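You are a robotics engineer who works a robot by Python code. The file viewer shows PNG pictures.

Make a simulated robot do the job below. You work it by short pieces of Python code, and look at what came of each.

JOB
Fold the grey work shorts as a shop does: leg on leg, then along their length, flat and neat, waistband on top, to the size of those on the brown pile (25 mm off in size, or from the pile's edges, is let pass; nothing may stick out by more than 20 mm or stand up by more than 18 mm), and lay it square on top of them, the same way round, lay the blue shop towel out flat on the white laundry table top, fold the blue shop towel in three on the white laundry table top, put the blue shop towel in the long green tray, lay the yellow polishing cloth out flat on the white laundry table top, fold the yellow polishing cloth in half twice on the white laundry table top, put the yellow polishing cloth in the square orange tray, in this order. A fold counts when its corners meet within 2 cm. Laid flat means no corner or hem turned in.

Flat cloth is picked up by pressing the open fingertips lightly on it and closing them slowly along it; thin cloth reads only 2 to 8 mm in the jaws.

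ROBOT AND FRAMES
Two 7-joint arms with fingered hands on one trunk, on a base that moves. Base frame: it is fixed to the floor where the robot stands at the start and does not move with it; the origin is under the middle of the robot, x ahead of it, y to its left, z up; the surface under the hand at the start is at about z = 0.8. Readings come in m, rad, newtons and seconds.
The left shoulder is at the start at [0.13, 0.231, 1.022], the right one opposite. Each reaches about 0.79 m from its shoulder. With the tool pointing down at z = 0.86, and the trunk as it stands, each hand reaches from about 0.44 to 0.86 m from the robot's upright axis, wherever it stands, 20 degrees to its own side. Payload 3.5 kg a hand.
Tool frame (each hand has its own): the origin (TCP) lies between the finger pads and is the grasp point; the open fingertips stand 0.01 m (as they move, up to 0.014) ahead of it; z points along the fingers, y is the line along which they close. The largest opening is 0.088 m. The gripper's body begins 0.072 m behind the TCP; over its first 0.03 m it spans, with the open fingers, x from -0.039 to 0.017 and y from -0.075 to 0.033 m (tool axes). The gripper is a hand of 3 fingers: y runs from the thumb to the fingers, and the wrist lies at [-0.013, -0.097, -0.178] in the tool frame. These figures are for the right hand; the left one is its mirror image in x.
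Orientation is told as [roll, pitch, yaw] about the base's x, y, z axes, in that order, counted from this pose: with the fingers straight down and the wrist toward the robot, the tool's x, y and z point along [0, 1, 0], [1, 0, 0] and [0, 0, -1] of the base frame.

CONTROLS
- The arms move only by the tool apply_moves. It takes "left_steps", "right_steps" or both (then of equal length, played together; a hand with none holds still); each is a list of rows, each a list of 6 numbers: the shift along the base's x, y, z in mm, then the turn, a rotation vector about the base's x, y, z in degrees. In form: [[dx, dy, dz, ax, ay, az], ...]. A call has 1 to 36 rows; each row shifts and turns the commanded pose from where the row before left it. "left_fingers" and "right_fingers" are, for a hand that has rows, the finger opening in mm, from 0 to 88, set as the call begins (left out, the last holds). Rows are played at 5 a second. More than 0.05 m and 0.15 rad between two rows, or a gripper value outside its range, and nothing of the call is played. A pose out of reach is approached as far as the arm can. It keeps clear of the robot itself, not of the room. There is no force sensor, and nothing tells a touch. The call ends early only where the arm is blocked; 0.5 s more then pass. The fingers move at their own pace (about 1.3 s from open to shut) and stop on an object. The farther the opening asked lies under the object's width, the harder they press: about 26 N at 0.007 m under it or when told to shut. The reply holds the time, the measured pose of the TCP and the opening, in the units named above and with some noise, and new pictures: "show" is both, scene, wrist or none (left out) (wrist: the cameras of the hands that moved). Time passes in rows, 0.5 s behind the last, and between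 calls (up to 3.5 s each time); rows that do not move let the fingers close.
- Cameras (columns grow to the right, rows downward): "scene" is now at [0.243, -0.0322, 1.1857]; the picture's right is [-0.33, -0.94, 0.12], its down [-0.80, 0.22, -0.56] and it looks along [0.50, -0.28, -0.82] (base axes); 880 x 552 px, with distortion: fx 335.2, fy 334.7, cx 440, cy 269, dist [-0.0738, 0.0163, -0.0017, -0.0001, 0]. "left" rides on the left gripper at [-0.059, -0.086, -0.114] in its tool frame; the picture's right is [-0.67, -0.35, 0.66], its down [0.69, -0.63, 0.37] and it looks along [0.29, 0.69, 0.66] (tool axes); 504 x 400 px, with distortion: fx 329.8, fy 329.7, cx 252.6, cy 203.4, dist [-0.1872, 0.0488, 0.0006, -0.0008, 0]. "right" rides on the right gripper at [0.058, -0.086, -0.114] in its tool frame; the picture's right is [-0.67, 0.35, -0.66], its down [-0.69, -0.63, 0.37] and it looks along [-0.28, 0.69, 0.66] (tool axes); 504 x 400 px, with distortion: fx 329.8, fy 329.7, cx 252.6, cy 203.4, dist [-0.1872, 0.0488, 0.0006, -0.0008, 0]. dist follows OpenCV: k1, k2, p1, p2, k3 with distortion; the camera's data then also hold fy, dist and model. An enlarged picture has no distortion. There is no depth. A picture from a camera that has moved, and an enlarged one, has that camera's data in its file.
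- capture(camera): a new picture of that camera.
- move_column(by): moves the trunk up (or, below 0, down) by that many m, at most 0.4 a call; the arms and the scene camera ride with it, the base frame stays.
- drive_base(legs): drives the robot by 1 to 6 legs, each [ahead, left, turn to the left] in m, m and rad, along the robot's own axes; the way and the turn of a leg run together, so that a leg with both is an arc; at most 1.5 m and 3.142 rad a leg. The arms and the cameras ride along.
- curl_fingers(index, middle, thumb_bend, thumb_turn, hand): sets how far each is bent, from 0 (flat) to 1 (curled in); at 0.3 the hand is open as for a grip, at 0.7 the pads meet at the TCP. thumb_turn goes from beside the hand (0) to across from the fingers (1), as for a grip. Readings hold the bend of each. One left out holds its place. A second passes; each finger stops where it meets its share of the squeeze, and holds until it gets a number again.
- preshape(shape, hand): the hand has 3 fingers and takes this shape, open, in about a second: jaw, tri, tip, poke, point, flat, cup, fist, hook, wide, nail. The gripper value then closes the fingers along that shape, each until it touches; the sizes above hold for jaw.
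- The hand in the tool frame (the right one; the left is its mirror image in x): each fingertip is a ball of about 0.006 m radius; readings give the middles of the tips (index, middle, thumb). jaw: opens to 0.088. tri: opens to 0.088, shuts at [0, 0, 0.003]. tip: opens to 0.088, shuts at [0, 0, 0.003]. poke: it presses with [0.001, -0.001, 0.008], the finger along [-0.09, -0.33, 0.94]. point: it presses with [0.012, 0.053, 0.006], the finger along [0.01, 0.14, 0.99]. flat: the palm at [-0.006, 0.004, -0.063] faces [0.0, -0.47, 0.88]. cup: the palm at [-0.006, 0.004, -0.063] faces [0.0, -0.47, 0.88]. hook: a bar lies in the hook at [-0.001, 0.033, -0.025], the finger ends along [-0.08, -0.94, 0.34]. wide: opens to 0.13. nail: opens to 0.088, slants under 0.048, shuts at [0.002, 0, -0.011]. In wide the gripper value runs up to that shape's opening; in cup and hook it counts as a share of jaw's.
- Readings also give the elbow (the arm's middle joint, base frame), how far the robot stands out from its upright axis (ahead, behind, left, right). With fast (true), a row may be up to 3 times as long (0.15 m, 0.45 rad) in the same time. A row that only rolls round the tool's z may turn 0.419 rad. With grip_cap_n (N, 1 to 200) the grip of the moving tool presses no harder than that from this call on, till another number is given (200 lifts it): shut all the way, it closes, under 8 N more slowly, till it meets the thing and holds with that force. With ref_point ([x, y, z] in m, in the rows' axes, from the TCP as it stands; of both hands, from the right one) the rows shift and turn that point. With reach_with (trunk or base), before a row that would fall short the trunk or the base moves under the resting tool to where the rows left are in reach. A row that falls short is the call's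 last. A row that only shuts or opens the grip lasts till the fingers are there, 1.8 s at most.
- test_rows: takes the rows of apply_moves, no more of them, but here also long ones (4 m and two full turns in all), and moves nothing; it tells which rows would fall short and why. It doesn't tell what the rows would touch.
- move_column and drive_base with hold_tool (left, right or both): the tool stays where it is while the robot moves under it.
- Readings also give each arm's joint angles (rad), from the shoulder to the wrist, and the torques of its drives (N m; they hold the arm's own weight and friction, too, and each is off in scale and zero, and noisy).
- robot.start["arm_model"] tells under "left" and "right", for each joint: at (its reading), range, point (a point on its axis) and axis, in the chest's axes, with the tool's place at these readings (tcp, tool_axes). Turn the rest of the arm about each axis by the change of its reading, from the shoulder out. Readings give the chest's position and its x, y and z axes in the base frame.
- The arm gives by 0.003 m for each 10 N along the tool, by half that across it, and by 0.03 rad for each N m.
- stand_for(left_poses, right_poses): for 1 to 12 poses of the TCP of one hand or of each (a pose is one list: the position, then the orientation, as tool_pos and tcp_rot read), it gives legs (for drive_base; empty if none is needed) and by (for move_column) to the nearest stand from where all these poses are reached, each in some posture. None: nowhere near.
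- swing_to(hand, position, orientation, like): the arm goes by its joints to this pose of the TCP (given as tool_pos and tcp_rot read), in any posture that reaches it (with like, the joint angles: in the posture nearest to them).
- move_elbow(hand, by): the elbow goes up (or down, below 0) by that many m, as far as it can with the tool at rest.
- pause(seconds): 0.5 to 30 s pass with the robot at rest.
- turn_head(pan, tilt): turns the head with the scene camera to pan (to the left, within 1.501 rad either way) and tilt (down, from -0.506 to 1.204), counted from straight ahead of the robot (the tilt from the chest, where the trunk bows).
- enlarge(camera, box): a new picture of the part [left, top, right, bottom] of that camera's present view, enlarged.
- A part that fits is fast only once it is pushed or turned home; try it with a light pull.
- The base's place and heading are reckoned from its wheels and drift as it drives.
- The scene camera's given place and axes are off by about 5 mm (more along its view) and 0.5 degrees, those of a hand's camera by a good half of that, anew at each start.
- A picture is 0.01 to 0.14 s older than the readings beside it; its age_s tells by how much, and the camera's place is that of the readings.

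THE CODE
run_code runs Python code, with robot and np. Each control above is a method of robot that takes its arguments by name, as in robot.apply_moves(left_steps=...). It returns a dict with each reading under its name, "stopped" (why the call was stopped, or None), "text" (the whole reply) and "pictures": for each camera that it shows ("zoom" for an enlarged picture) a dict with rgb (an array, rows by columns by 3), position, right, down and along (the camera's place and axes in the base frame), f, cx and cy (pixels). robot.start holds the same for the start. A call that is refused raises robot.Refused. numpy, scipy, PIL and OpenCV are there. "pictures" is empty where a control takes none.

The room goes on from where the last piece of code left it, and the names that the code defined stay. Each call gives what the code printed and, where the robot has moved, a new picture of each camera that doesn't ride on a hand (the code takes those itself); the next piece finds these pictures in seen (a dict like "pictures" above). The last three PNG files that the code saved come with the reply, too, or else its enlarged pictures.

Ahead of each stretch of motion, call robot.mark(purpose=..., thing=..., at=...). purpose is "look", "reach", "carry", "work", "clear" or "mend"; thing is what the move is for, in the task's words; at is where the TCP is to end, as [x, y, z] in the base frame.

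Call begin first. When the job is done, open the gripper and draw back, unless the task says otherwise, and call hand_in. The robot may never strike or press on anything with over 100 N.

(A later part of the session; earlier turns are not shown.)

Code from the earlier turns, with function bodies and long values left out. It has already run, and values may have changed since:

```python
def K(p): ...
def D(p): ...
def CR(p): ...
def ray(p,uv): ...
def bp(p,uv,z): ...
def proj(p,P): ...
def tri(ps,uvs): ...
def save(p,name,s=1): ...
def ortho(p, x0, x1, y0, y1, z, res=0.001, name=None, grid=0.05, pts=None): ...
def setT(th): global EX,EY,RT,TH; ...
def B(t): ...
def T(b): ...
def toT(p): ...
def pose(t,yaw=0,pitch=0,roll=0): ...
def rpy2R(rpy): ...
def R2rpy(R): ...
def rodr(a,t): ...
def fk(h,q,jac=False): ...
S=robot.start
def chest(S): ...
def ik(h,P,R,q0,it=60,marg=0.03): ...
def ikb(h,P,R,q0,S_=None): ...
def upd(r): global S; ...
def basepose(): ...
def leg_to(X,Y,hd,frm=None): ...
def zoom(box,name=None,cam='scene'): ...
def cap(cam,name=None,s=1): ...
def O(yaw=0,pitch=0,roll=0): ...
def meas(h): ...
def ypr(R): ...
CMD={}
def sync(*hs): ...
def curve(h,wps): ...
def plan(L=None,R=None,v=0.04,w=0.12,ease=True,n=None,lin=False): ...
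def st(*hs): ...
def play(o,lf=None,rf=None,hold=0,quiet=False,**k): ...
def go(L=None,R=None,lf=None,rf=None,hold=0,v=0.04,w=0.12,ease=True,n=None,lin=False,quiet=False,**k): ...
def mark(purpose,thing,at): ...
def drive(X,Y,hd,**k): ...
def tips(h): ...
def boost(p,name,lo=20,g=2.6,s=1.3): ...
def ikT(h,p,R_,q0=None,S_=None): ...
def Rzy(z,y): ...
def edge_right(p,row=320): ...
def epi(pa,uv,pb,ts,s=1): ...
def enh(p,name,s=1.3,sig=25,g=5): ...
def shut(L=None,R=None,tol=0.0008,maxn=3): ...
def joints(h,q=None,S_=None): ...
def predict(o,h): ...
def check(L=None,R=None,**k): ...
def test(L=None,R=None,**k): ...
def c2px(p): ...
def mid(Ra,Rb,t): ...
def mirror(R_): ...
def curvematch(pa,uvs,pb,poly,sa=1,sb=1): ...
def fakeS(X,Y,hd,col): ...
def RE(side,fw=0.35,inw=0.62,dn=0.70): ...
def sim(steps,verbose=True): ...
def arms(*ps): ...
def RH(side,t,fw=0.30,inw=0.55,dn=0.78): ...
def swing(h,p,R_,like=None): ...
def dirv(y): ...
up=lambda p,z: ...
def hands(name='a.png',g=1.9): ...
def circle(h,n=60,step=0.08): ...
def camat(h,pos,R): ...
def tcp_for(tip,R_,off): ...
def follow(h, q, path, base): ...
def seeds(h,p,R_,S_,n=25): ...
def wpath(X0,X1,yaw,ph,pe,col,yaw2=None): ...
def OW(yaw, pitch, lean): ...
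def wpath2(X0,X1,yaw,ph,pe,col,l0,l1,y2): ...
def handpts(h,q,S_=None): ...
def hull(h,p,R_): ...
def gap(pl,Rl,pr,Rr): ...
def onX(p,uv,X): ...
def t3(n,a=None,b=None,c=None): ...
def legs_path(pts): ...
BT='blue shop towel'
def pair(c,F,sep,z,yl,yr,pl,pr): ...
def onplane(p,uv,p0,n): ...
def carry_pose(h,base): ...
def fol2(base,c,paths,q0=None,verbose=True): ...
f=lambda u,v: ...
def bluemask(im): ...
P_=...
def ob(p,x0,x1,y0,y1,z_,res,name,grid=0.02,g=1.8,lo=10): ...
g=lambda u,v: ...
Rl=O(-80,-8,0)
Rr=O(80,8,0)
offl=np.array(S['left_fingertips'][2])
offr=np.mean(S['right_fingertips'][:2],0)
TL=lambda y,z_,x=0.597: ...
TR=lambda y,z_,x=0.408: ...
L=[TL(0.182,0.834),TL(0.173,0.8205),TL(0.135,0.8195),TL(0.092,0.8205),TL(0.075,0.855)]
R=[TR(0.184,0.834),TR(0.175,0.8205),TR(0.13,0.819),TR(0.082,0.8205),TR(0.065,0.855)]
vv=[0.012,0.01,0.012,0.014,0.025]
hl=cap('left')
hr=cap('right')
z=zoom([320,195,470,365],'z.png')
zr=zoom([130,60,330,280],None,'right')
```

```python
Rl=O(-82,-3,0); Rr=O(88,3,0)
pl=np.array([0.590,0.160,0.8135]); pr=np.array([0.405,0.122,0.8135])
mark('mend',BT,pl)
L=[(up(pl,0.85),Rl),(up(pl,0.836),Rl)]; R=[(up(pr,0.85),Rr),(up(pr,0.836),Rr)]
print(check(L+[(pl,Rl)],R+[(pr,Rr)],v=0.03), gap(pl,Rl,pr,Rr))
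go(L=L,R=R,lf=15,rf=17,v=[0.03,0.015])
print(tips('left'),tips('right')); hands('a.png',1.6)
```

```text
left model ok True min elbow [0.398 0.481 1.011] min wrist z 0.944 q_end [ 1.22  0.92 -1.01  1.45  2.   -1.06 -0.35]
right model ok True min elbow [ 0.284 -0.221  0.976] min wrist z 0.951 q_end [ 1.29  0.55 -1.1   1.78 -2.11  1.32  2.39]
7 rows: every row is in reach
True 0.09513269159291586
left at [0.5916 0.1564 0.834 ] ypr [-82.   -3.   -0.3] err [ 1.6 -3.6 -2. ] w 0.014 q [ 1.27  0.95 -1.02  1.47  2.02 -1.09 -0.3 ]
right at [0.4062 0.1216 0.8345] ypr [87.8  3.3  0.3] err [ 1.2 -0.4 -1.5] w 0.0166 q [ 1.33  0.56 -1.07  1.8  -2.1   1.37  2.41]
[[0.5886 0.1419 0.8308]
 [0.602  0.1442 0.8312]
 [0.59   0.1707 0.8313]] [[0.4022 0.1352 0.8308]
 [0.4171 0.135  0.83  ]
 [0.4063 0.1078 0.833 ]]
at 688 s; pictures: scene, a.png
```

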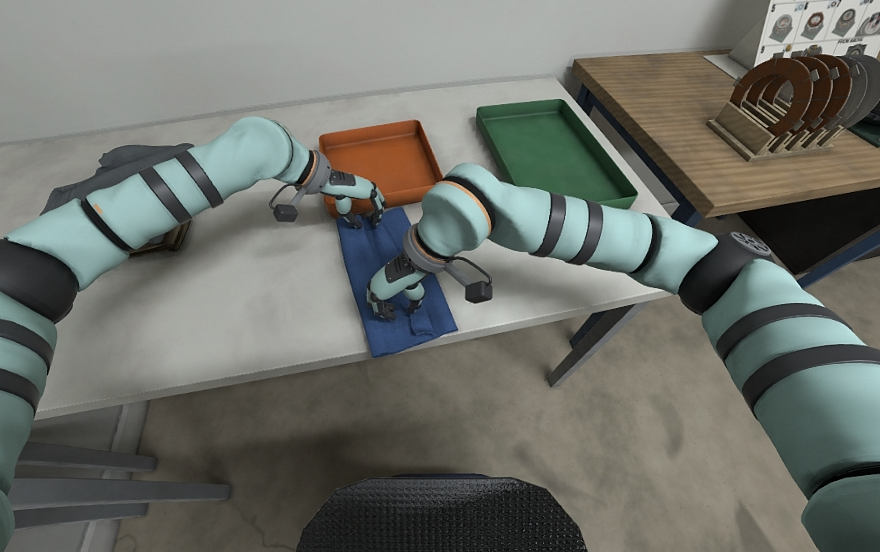

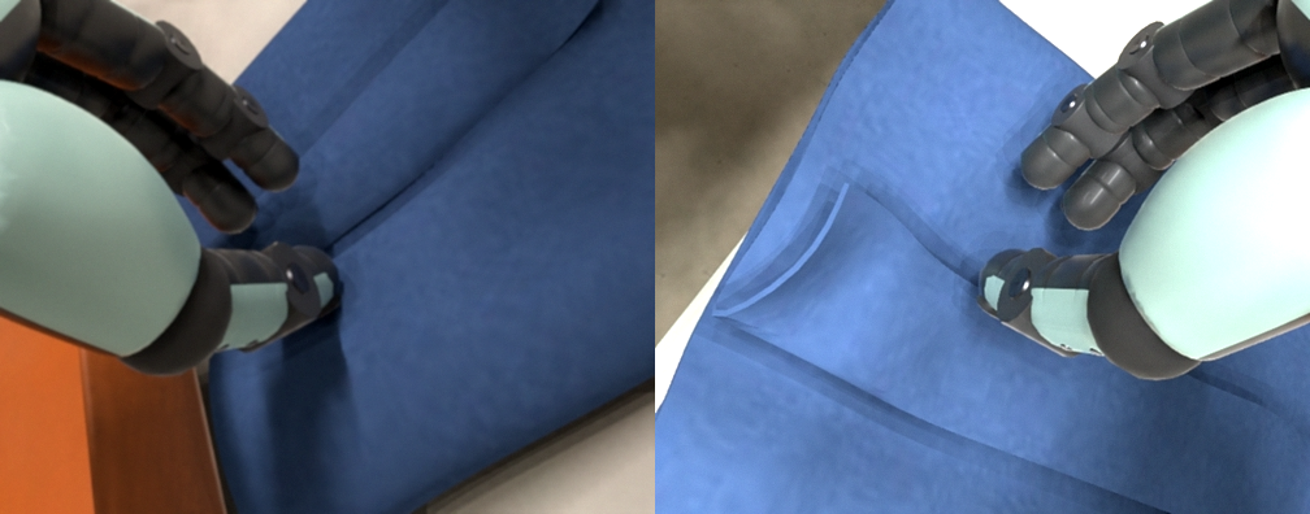

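```python
Rl=O(-82,-6,0); Rr=O(88,2,0)
pl=np.array([0.589,0.165,0.8155]); pr=np.array([0.404,0.121,0.8148])
go(L=[(pl,Rl)],R=[(pr,Rr)],v=0.008); print(tips('left'),tips('right'))
hands('b.png',1.6)
go(L=[(pl+[0,-0.012,0.0005],O(-82,-4,0))],R=[(pr+[0,0,0],Rr)],lf=45,rf=45,n=3,ease=False); print(tips('left'),tips('right'))
hands('a.png',1.6)
p=cap('scene'); z=zoom([320,195,470,365],'z.png'); boost(z,'z.png',10,1.7,1.0)
```

```text
left at [0.5911 0.1639 0.8158] ypr [-81.9  -6.1  -0.3] err [ 2.1 -1.1  0.3] w 0.0141 q [ 1.19  0.95 -0.98  1.47  2.03 -1.03 -0.4 ]
right at [0.4049 0.1193 0.8144] ypr [87.9  2.4  0.5] err [ 0.9 -1.7 -0.4] w 0.0166 q [ 1.28  0.56 -1.08  1.79 -2.11  1.33  2.39]
[[0.5881 0.1492 0.8133]
 [0.6015 0.1516 0.8137]
 [0.5894 0.178  0.8124]] [[0.4009 0.1329 0.8109]
 [0.4158 0.1328 0.81  ]
 [0.4051 0.1055 0.8127]]
left at [0.5914 0.1516 0.8152] ypr [-82.   -4.2  -0.3] err [ 2.4 -1.4 -0.8] w 0.0438 q [ 1.23  0.92 -1.01  1.45  2.   -1.04 -0.35]
right at [0.4051 0.1191 0.8148] ypr [87.8  2.6  0.3] err [ 1.1 -1.9  0. ] w 0.0447 q [ 1.28  0.56 -1.08  1.8  -2.11  1.33  2.39]
[[0.5908 0.1233 0.813 ]
 [0.6041 0.1248 0.8135]
 [0.5868 0.1808 0.8101]] [[0.4012 0.1467 0.8111]
 [0.4149 0.147  0.8099]
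 [0.4037 0.0902 0.8137]]
at 690 s; pictures: scene, b.png, a.png, z.png
```

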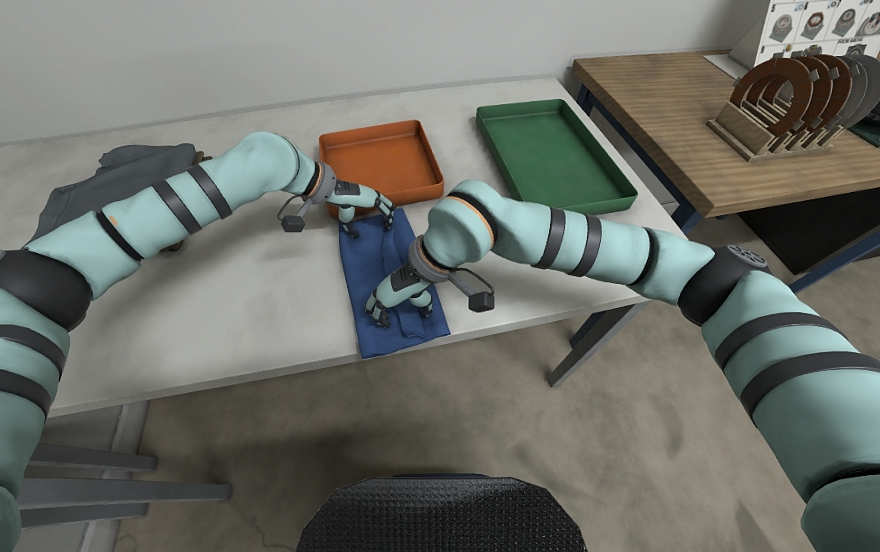

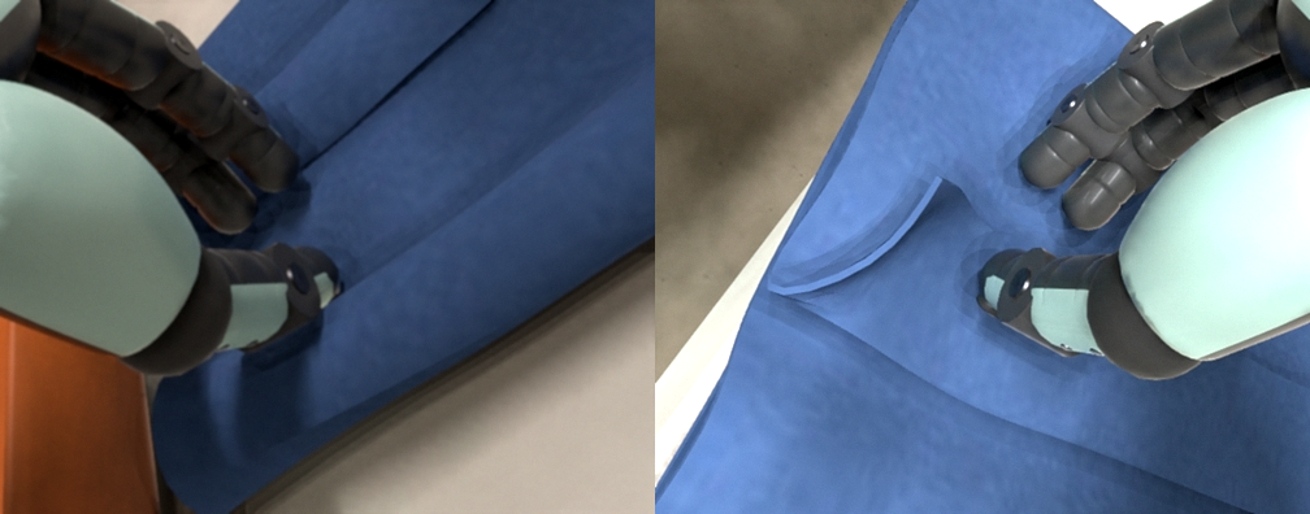

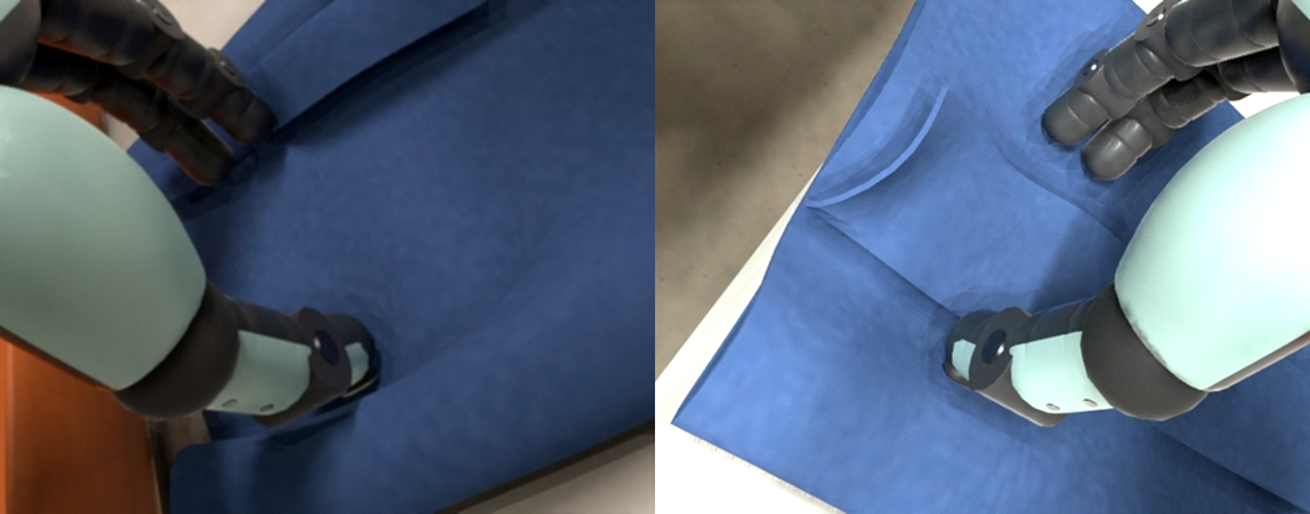

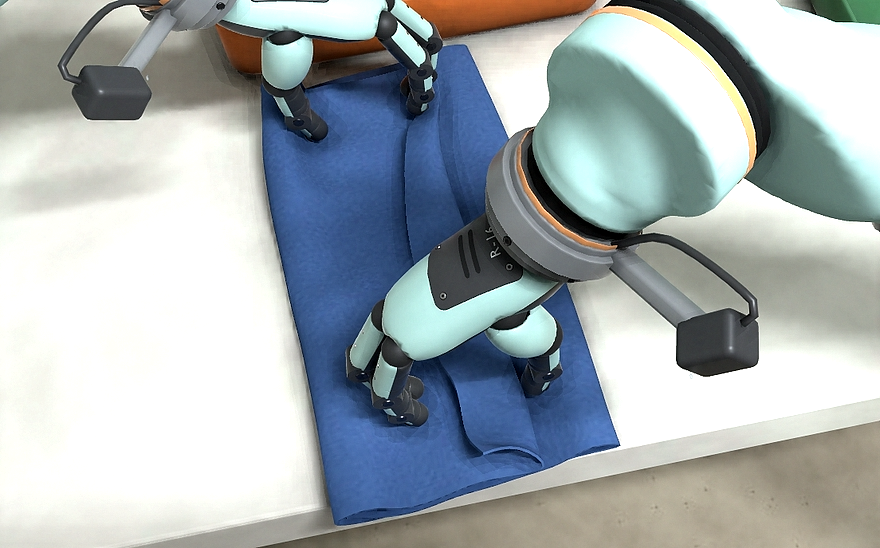

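```python
go(L=[(pl+[0,-0.027,0.001],O(-82,-3.5,0))],lf=76,n=3,ease=False); print(tips('left'),tips('right'))
hands('a.png',1.6)
p=cap('scene'); z=zoom([320,195,470,365],'z.png'); boost(z,'z.png',10,1.7,1.0)
```

```text
left at [0.5906 0.137  0.816 ] ypr [-82.   -3.7  -0.3] err [ 1.6 -1.  -0.5] w 0.079 q [ 1.26  0.89 -1.05  1.43  1.98 -1.03 -0.32]
[[0.5916 0.0929 0.8142]
 [0.6063 0.0945 0.8145]
 [0.5839 0.1835 0.8115]] [[0.4012 0.1468 0.8111]
 [0.4165 0.1476 0.8103]
 [0.4037 0.0903 0.8137]]
at 691 s; pictures: scene, a.png, z.png
```

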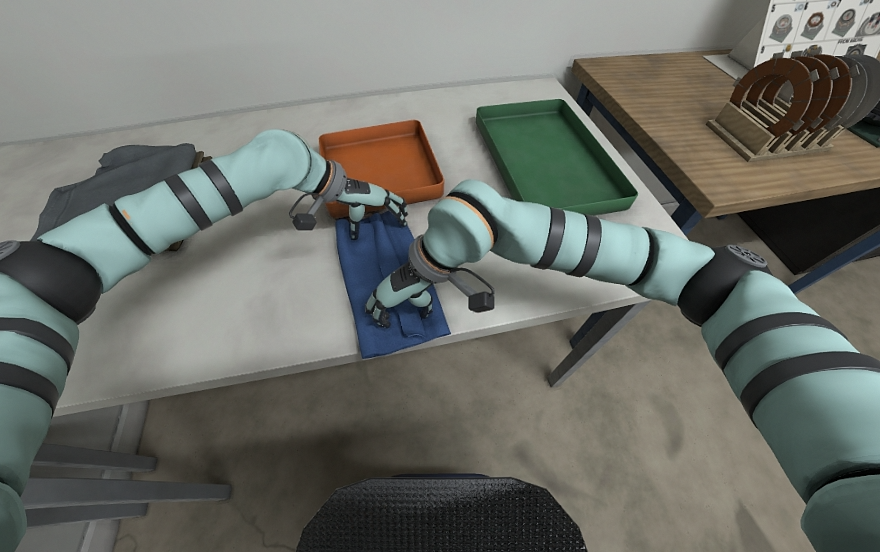

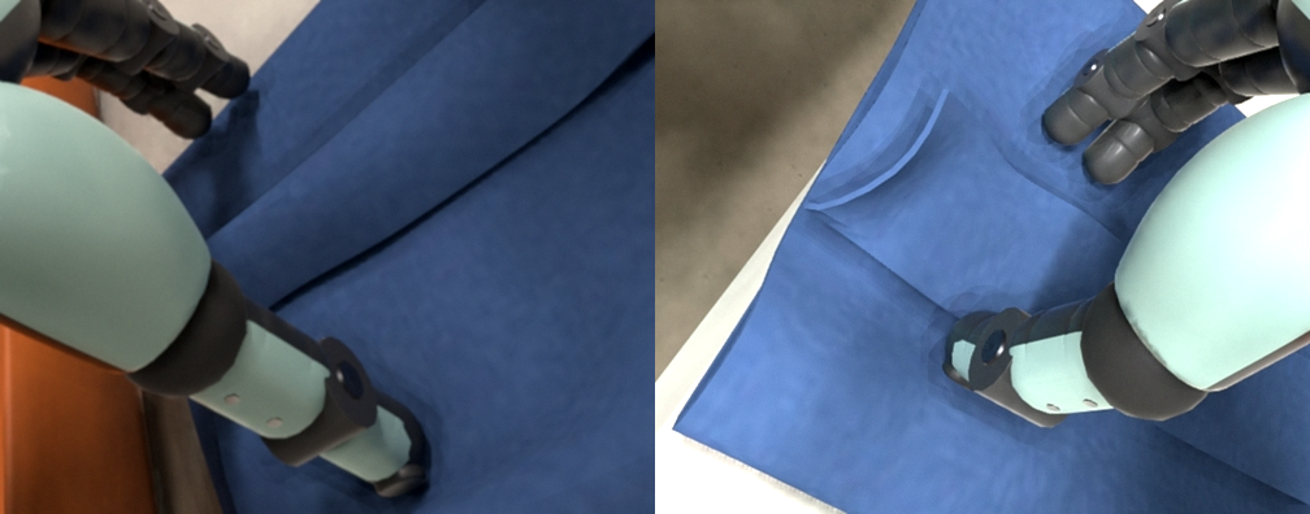

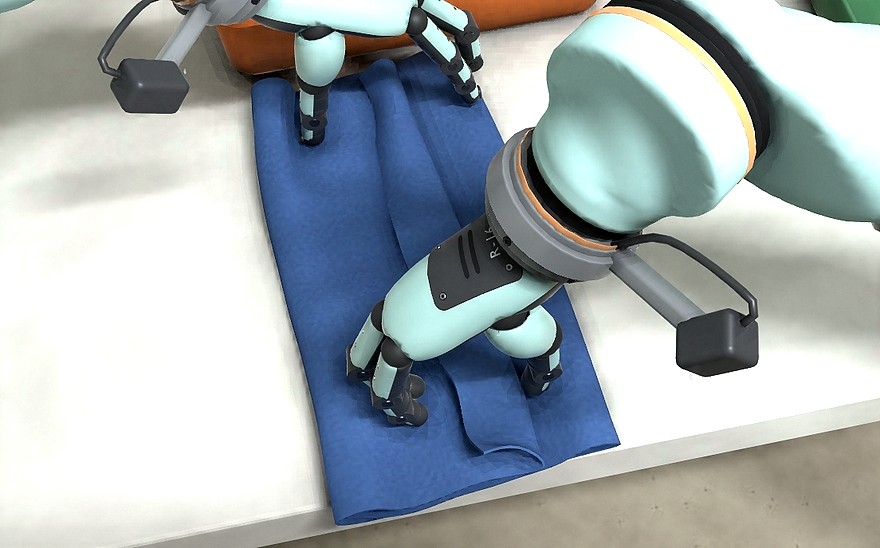

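```python
Rr=O(88,0,0)
go(R=[(up(pr,0.83),O(88,2,0)),(np.array([0.386,0.118,0.84]),Rr)],rf=40,v=0.015); print(tips('right'))
zr=zoom([130,150,330,370],None,'right'); boost(zr,'a.png',10,1.4,1.7)
z=zoom([375,305,455,365],'z.png'); boost(z,'z.png',10,1.9,1.0)
```

```text
right at [0.3862 0.1163 0.8399] ypr [87.8  0.3  0.3] err [ 0.2 -1.7 -0.1] w 0.04 q [ 1.27  0.61 -1.04  1.91 -2.1   1.34  2.45]
[[0.3822 0.1409 0.8369]
 [0.3968 0.1433 0.8371]
 [0.3859 0.0906 0.8377]]
at 692 s; pictures: scene, a.png, z.png
```

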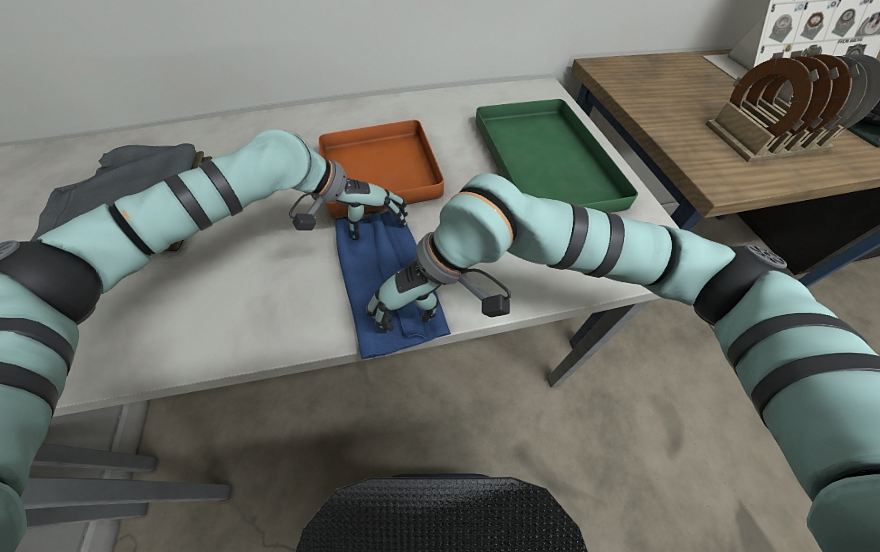

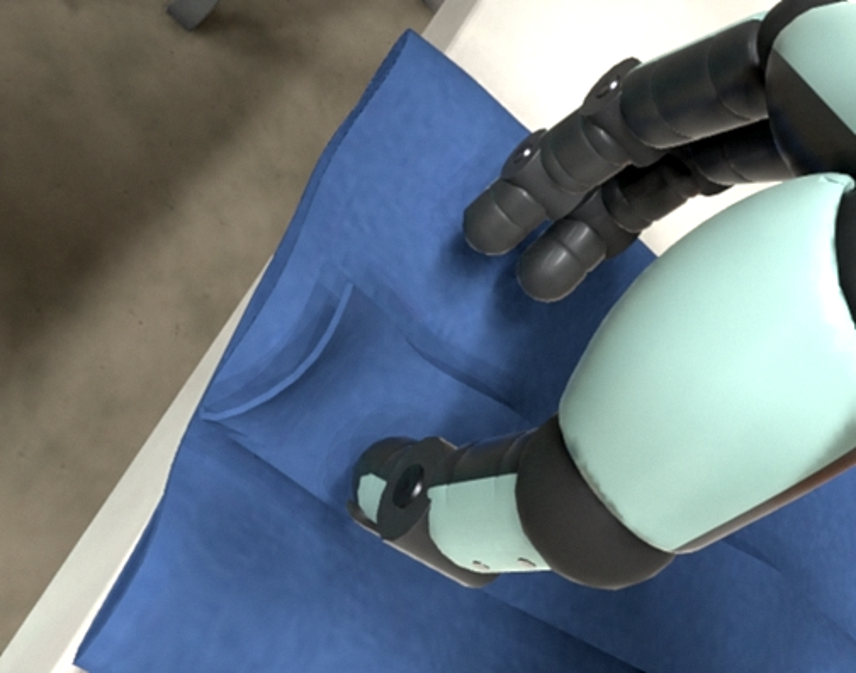

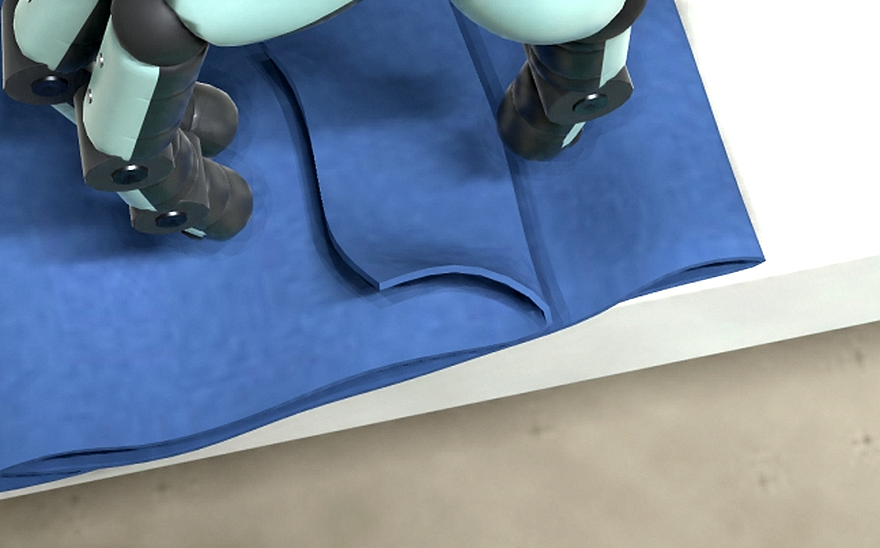

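```python
tp=tips('right'); print(proj(z,tp).round(0),proj(zr,tp).round(0)*1.7)
for nm,a_,b_ in [('corner',(352,284),(380,288)),('crease',(203,416),(548,322)),('apex1',(75,663),(765,260)),('kink',(412,343),(322,228))]:
    X,e=tri([zr,z],[(a_[0]/1.7,a_[1]/1.7),b_]); print(nm,X.round(4),np.round(e,1))
curvematch(zr,[(325/1.7,345/1.7),(290/1.7,382/1.7),(250/1.7,405/1.7)],z,[(380,288),(420,274),(460,268),(500,280),(535,298),(548,322)]);
```

```text
[[213. 192.]
 [186. 112.]
 [522. 109.]] [[498.1 215.9]
 [557.6 256.7]
 [404.6 476. ]]
corner [0.3677 0.1179 0.8245] [4.9 8.7]
crease [0.3632 0.0922 0.8078] [4.9 7.9]
apex1 [0.3662 0.0553 0.8088] [7.1 9.2]
kink [0.3877 0.1256 0.8104] [ 8.1 15.7]
(191.1764705882353, 202.94117647058823) [0.3724 0.1112 0.8155] err 11.1 [420. 274.]
(170.58823529411765, 224.7058823529412) [0.374  0.106  0.8085] err 0.0 [451. 269.]
(147.05882352941177, 238.23529411764707) [0.3698 0.0981 0.8094] err 0.6 [502. 281.]
at 692 s; pictures: none, as the robot has not moved
```

```python
zn=zoom([104,170,334,380],None,'right'); boost(zn,'a.png',10,1.5,1.7)
def moved(pic,h,pos,R_):
    p0,Rm=meas(h); D_=R_@Rm.T; q=dict(pic)
    q['position']=np.array(pos)+D_@(pic['position']-p0)
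    for k in ('right','down','along'): q[k]=D_@pic[k]
    return q
zo=moved(zn,'right',(0.4051,0.1191,0.8148),O(87.8,2.6,0.3))
tozn=lambda u,v: proj(zn,(zr['position']+0.2*np.array(ray(zr,(u/1.7,v/1.7))).ravel())[None])[0]
for nm,a_,b_ in [('corner',(352,284),(946,88)),('crease',(203,416),(806,207)),('apex1',(75,663),(673,428)),('kink',(412,343),(1000,150))]:
    X,e=tri([zn,zo],[tozn(*a_),((b_[0]-655.2)/1.3,b_[1]/1.3)]); print(nm,X.round(4),np.round(e,1))
```

```text
corner [0.3703 0.1204 0.8217] [0.5 0.6]
crease [0.3666 0.0957 0.8004] [0.2 0.3]
apex1 [0.3699 0.0569 0.8016] [1.1 1.3]
kink [0.3893 0.1246 0.8128] [0.5 0.6]
at 692 s; pictures: a.png
```

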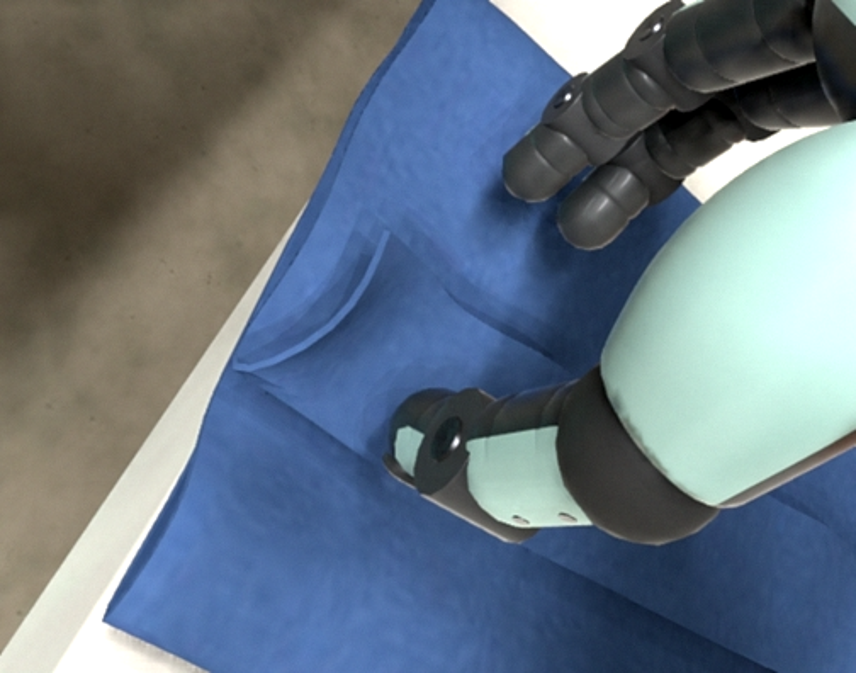

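```python
Rr=O(88,0,0); pr=np.array([0.380,0.122,0.8168])
go(R=[(up(pr,0.826),Rr),(pr,Rr)],rf=26,v=[0.01,0.005]); print(tips('right'))
a0=zoom([104,170,334,380],None,'right')
go(R=[(pr+[0,-0.006,0],Rr)],rf=0,n=2,hold=3,ease=False); print(tips('right'))
a1=zoom([104,170,334,380],None,'right'); boost({'rgb':np.hstack([a0['rgb'],a1['rgb']])},'a.png',10,1.5,1.5)
z=zoom([375,305,455,365],'z.png'); boost(z,'z.png',10,1.9,1.0)
```

```text
right at [0.3822 0.1201 0.8158] ypr [87.9  0.3  0.5] err [ 2.2 -1.9 -1. ] w 0.0248 q [ 1.23  0.58 -1.07  1.89 -2.14  1.31  2.45]
[[0.3775 0.139  0.813 ]
 [0.3928 0.1372 0.8132]
 [0.3816 0.1012 0.8142]]
right at [0.3812 0.1151 0.8151] ypr [87.9  0.4  0.3] err [ 1.2 -0.9 -1.7] w 0.0001 q [ 1.22  0.6  -1.06  1.9  -2.13  1.31  2.44]
[[0.3761 0.1162 0.8117]
 [0.3904 0.1174 0.8103]
 [0.3811 0.1064 0.8113]]
at 696 s; pictures: scene, a.png, z.png
```

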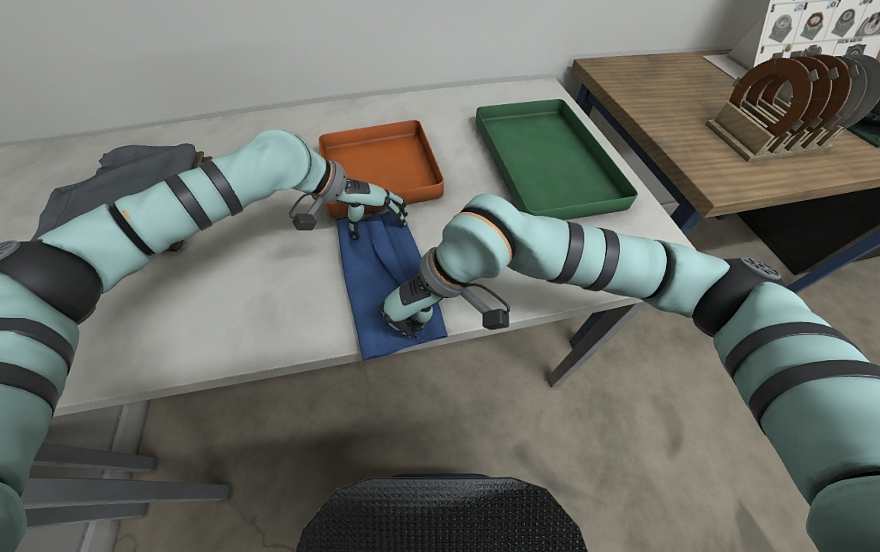

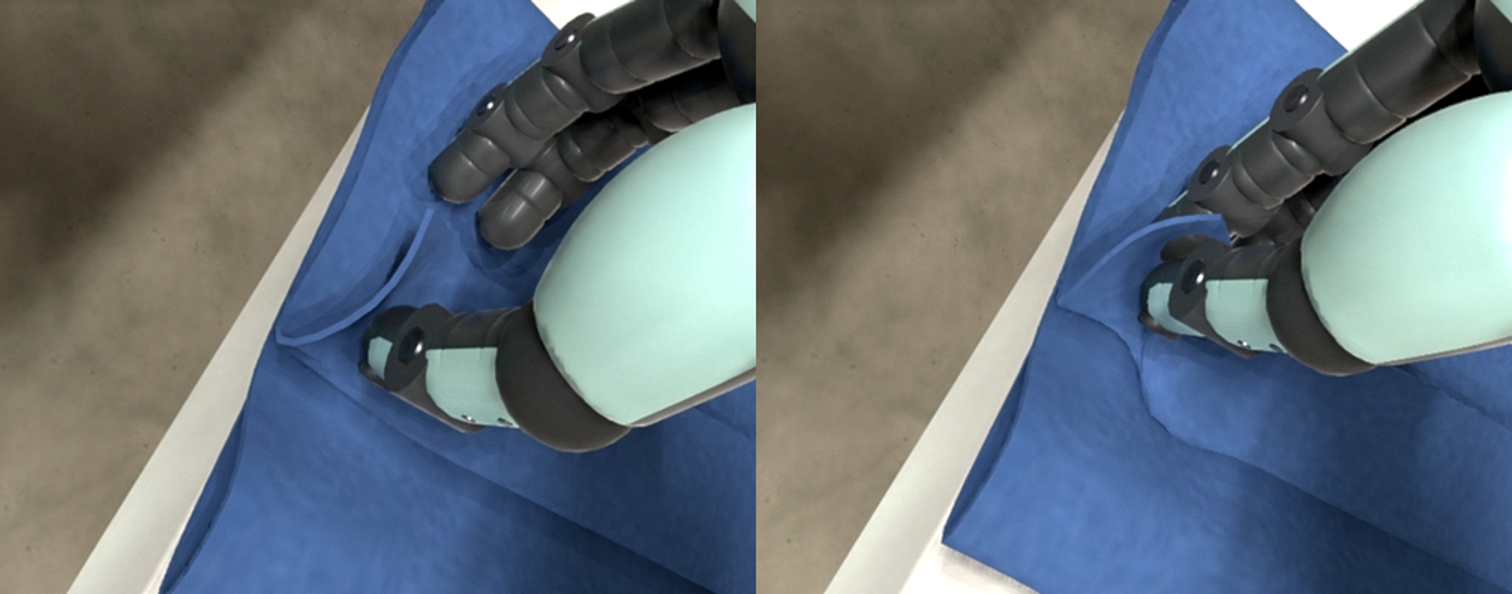

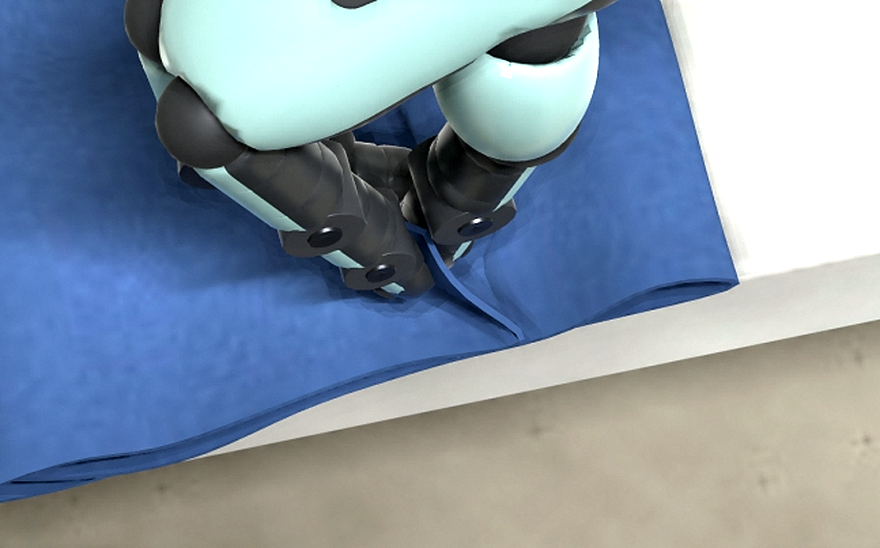

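```python
go(R=[(np.array([0.379,0.112,0.832]),O(88,3,0)),(np.array([0.378,0.095,0.838]),O(88,8,0)),(np.array([0.379,0.082,0.833]),O(88,12,0))],v=0.012); print(tips('right'))
hands('a.png',1.6)
p=cap('scene'); z=zoom([320,195,470,365],'z.png'); boost(z,'z.png',10,1.7,1.0)
```

```text
right at [0.3807 0.0799 0.8313] ypr [88.  12.1  0.3] err [ 1.7 -2.1 -1.7] w 0.0001 q [ 1.36  0.65 -1.13  1.93 -2.15  1.48  2.46]
[[0.3753 0.079  0.8276]
 [0.3901 0.0779 0.8297]
 [0.3799 0.0758 0.8306]]
at 697 s; pictures: scene, a.png, z.png
```

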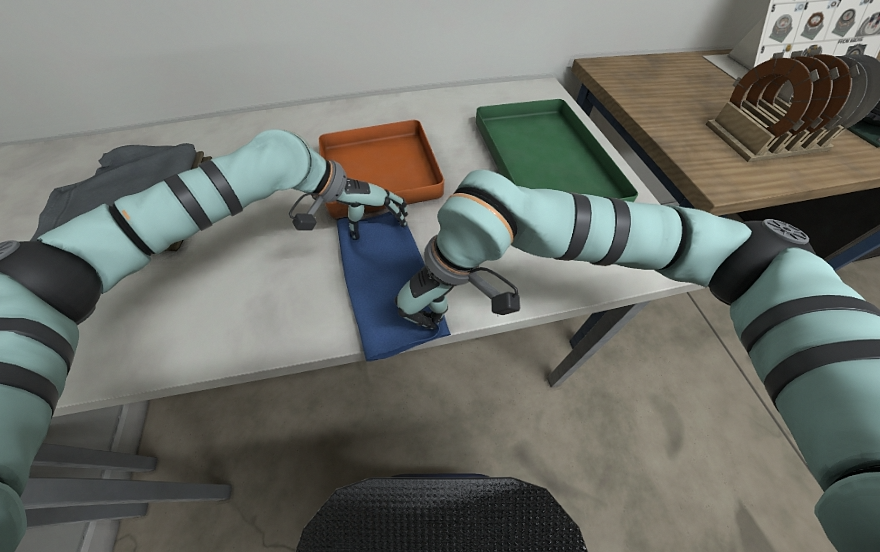

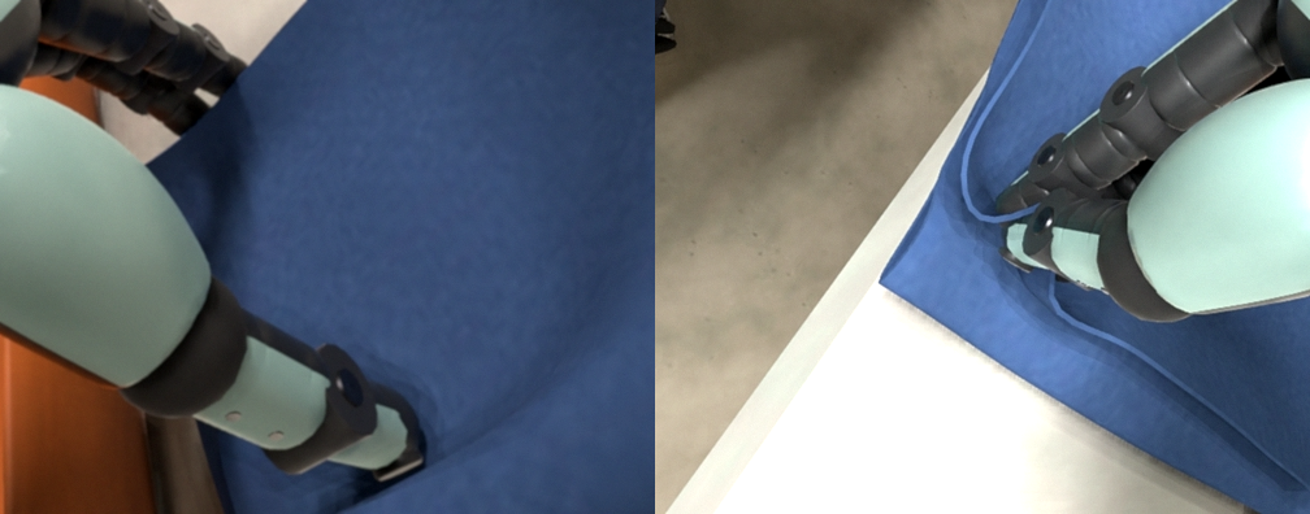

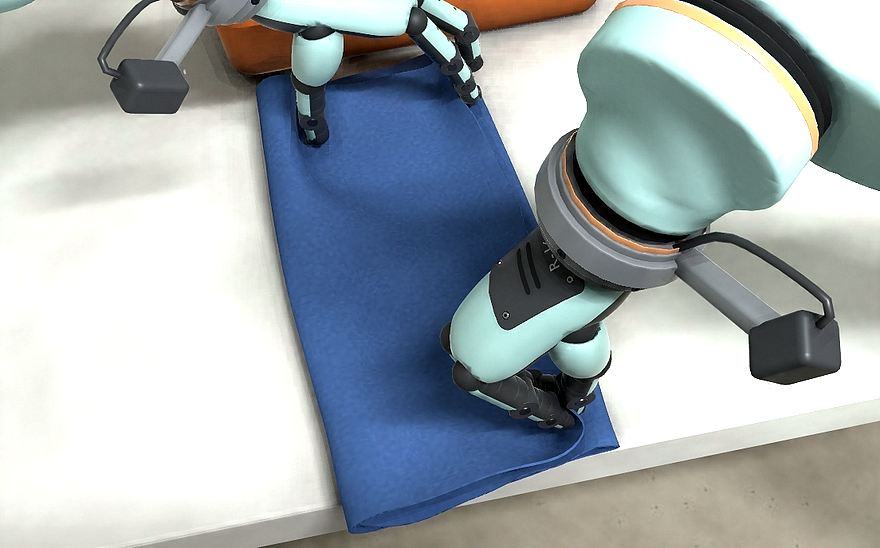

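```python
mark('clear',BT,[0.40,0.04,0.87])
cl=CMD['left']
go(L=[(cl[0]+[0,-0.002,0.008],cl[1])],R=[(np.array([0.379,0.079,0.826]),O(88,12,0))],v=0.008,quiet=True)
go(L=[(cl[0]+[0,-0.016,0.014],cl[1])],R=[(np.array([0.379,0.066,0.827]),O(88,10,0))],rf=30,n=2,ease=False,quiet=True)
go(L=[(cl[0]+[0,-0.022,0.03],cl[1]),(cl[0]+[0,-0.01,0.065],cl[1])],R=[(np.array([0.379,0.05,0.829]),O(88,8,0)),(np.array([0.385,0.035,0.875]),O(86,0,0))],v=[0.012,0.025])
hl=cap('left'); hr=cap('right'); boost({'rgb':np.hstack([hl['rgb'],hr['rgb']])},'a.png',5,1.5,1.6)
p=cap('scene'); z=zoom([320,195,470,365],'z.png'); boost(z,'z.png',10,1.7,1.0); ob(z,0.33,0.68,0.0,0.26,0.808,0.0004,'o.png',g=1.7);
```

```text
left at [0.5913 0.1246 0.8804] ypr [-82.   -3.8  -0.3] err [ 2.3 -3.4 -1.1] w 0.0765 q [ 1.38  0.92 -1.03  1.47  2.05 -1.13 -0.2 ]
right at [0.3877 0.0336 0.8754] ypr [86.2  0.3  0.4] err [ 2.7 -1.4  0.4] w 0.0293 q [ 1.23  0.85 -0.92  2.01 -1.94  1.4   2.33]
at 701 s; pictures: scene, a.png, z.png, o.png
```

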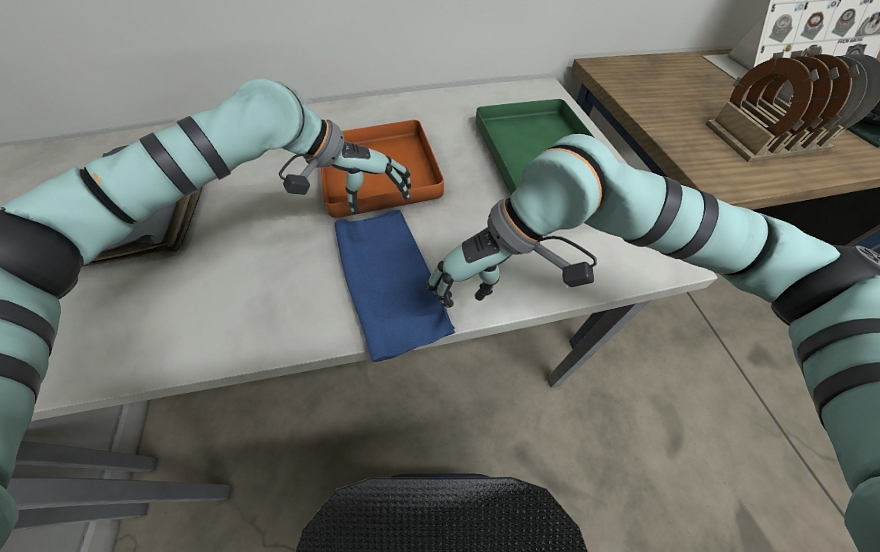

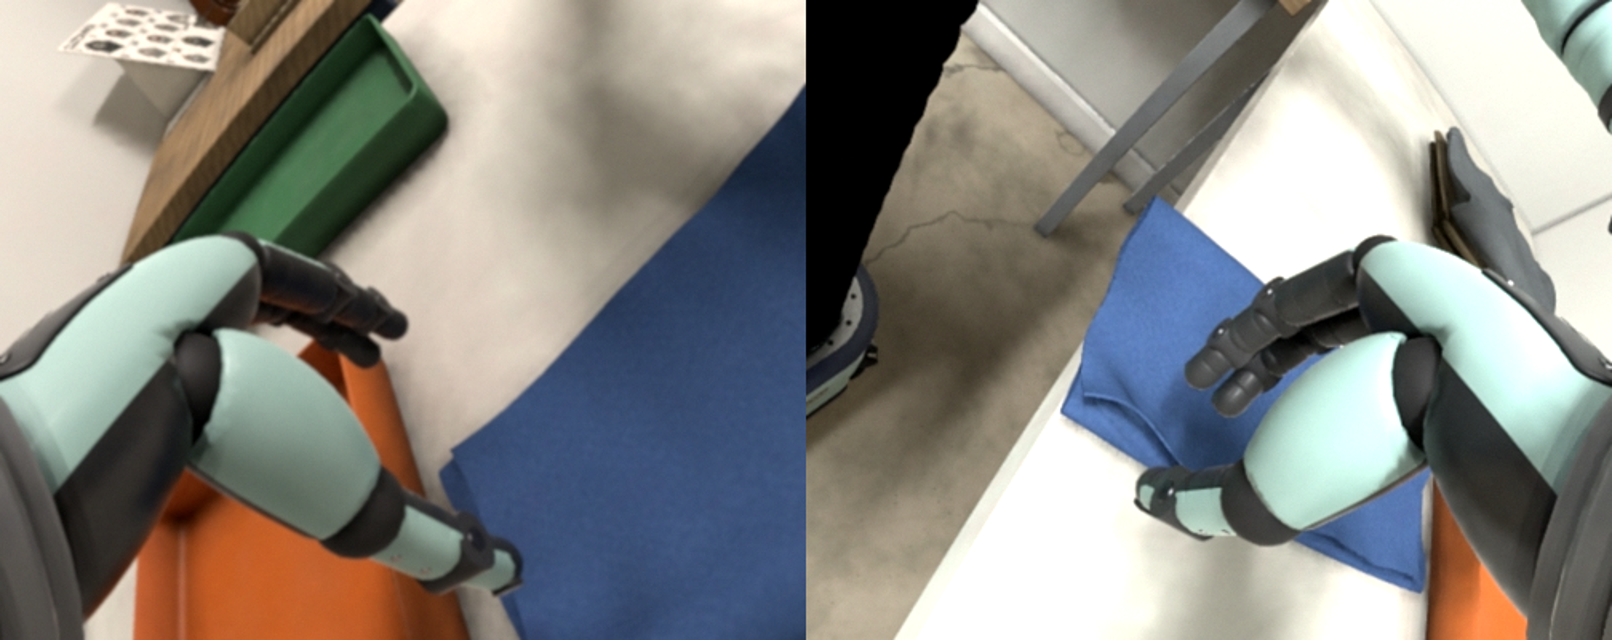

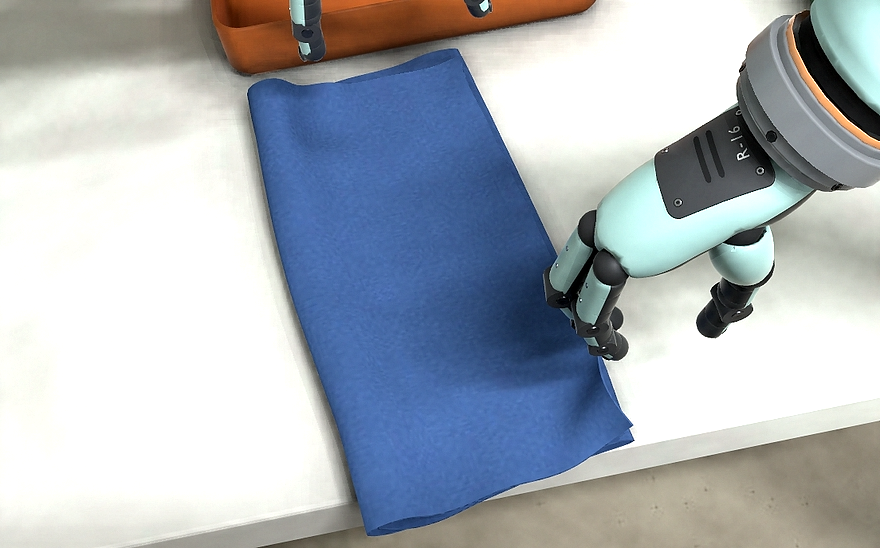

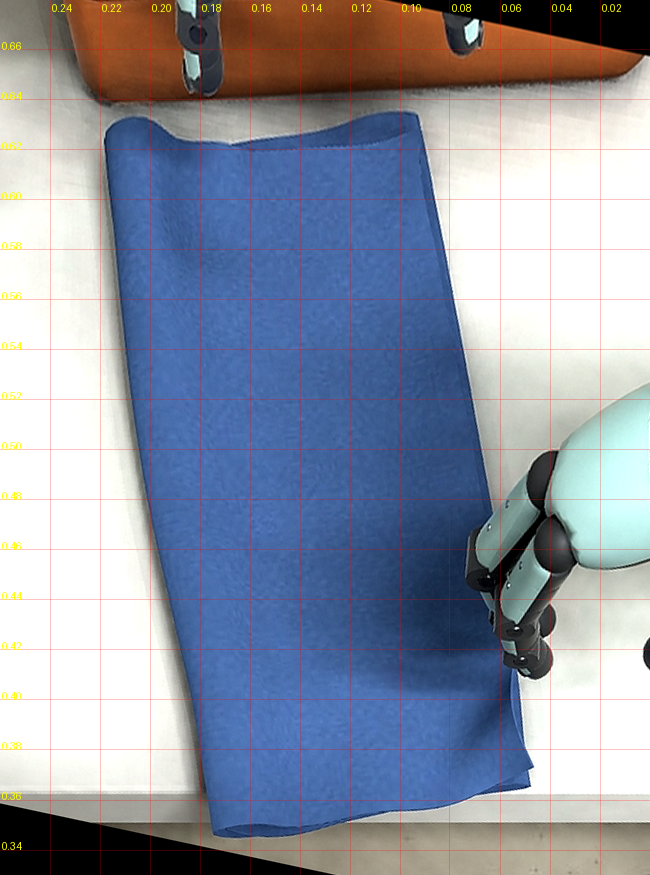

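```python
TF=z
col=-0.1-S['trunk travel left (down, up)'][0]; print(col)
for b,c in [((0.10,-0.15,-12),col),((0.10,-0.15,-12),0.02),((0.11,-0.2,-15),col)]:
  print(b,c)
  q=fol2(b,c,{'left':[carry_pose('left',b),(P_(0.80,-0.31,0.95),OW(-72,0,10)),(P_(0.80,-0.2,0.82),OW(-72,0,10))],
   'right':[carry_pose('right',b),(P_(0.615,-0.31,0.95),O(82,0,0)),(P_(0.615,-0.2,0.82),O(82,0,0))]})
p=cap('scene'); ortho(p,0.45,1.0,-0.5,-0.05,0.84,0.0007,'o.png');
```

```text
0.068
(0.1, -0.15, -12) 0.068
left margin 0.68 elbow z 1.019
     [ 1.77  0.42 -1.09  0.71  1.89 -1.15 -0.18] elbow [ 0.54 -0.02  1.09] wrist [ 0.75 -0.21  1.12]
     [ 1.43  0.68 -1.1   1.06  1.78 -0.93 -0.3 ] elbow [0.54 0.09 1.02] wrist [ 0.75 -0.1   0.99]
right margin 0.71 elbow z 0.984
     [ 1.49  0.82 -0.89  1.53 -1.78  1.57  2.02] elbow [ 0.39 -0.58  1.06] wrist [ 0.61 -0.41  1.13]
     [ 1.37  0.5  -1.02  1.42 -1.96  1.3   2.18] elbow [ 0.42 -0.51  0.98] wrist [ 0.61 -0.3   1.  ]
(0.1, -0.15, -12) 0.02
left margin 0.84 elbow z 0.993
     [ 1.89  0.53 -1.09  0.88  1.91 -1.25 -0.01] elbow [ 0.57 -0.    1.07] wrist [ 0.75 -0.21  1.12]
     [ 1.55  0.82 -1.1   1.27  1.78 -1.02 -0.11] elbow [0.56 0.11 0.99] wrist [ 0.75 -0.1   0.99]
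right margin 0.63 elbow z 0.952
     [ 1.62  0.88 -0.83  1.6  -1.77  1.66  2.09] elbow [ 0.41 -0.59  1.03] wrist [ 0.61 -0.41  1.13]
     [ 1.49  0.57 -0.98  1.57 -1.98  1.38  2.3 ] elbow [ 0.44 -0.52  0.95] wrist [ 0.61 -0.3   1.  ]
(0.11, -0.2, -15) 0.068
left margin 0.92 elbow z 1.022
     [ 1.66  0.73 -1.1   1.13  1.85 -1.15 -0.01] elbow [0.57 0.01 1.09] wrist [ 0.75 -0.21  1.12]
     [ 1.31  0.93 -1.06  1.3   1.78 -0.91 -0.26] elbow [0.55 0.1  1.02] wrist [ 0.75 -0.1   0.99]
right margin 0.71 elbow z 0.985
     [ 1.56  0.65 -0.92  1.5  -1.83  1.53  2.12] elbow [ 0.41 -0.6   1.06] wrist [ 0.61 -0.41  1.13]
     [ 1.43  0.31 -1.06  1.32 -2.01  1.28  2.24] elbow [ 0.43 -0.52  0.99] wrist [ 0.61 -0.3   1.  ]
at 701 s; pictures: o.png
```

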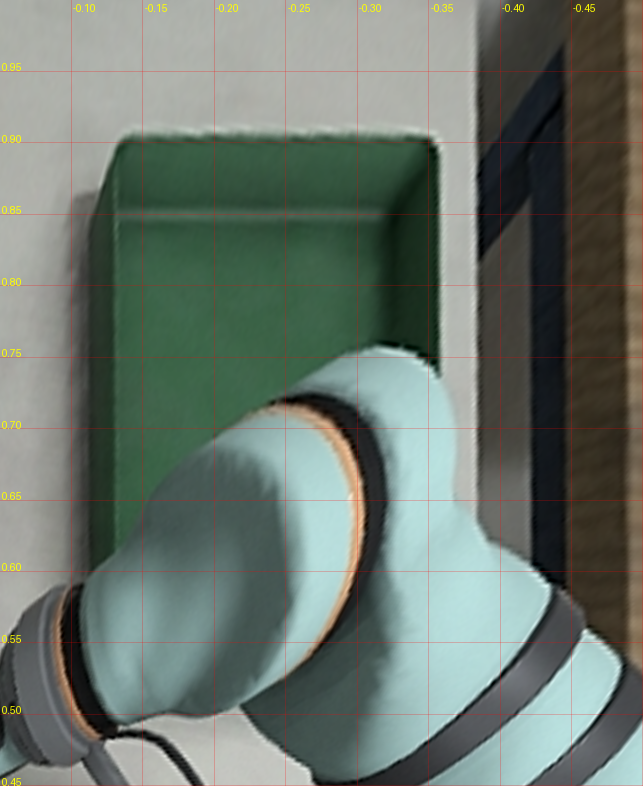

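```python
Rl=O(-82,-6,0); Rr=O(90,4,0)
pl=np.array([0.586,0.201,0.8105]); pr=np.array([0.397,0.171,0.8105])
mark('reach',BT,pl)
L=[(up(pl,0.86),Rl),(up(pl,0.836),Rl)]; R=[(np.array([0.395,0.15,0.865]),Rr),(up(pr,0.836),Rr)]
if check(L+[(pl,Rl)],R+[(pr,Rr)],v=0.03):
    go(L=L,R=R,lf=37,rf=37,v=[0.035,0.02])
print(tips('left'),tips('right')); hl,hr=hands('a.png',1.6)
ob(hl,0.53,0.66,0.13,0.26,0.808,0.0003,'o.png'); ob(hr,0.33,0.46,0.11,0.24,0.808,0.0003,'o2.png',g=1.2);
```

```text
left model ok True min elbow [0.379 0.517 1.009] min wrist z 0.937 q_end [ 1.12  1.03 -0.96  1.5   2.08 -1.03 -0.48]
right model ok True min elbow [ 0.3   -0.178  0.977] min wrist z 0.949 q_end [ 1.34  0.41 -1.15  1.7  -2.15  1.32  2.44]
7 rows: every row is in reach
left at [0.5883 0.1997 0.8362] ypr [-81.8  -6.1  -0.3] err [ 2.3 -1.3  0.2] w 0.0372 q [ 1.18  1.07 -0.96  1.54  2.12 -1.05 -0.43]
right at [0.398  0.1695 0.8335] ypr [90.   4.3  0.1] err [ 1.  -1.5 -2.5] w 0.0343 q [ 1.4   0.43 -1.13  1.74 -2.12  1.36  2.47]
[[0.5867 0.1746 0.8358]
 [0.6011 0.1769 0.8356]
 [0.5844 0.2237 0.832 ]] [[0.3932 0.1934 0.8283]
 [0.407  0.1929 0.8268]
 [0.397  0.1443 0.8323]]
at 703 s; pictures: scene, a.png, o.png, o2.png
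```

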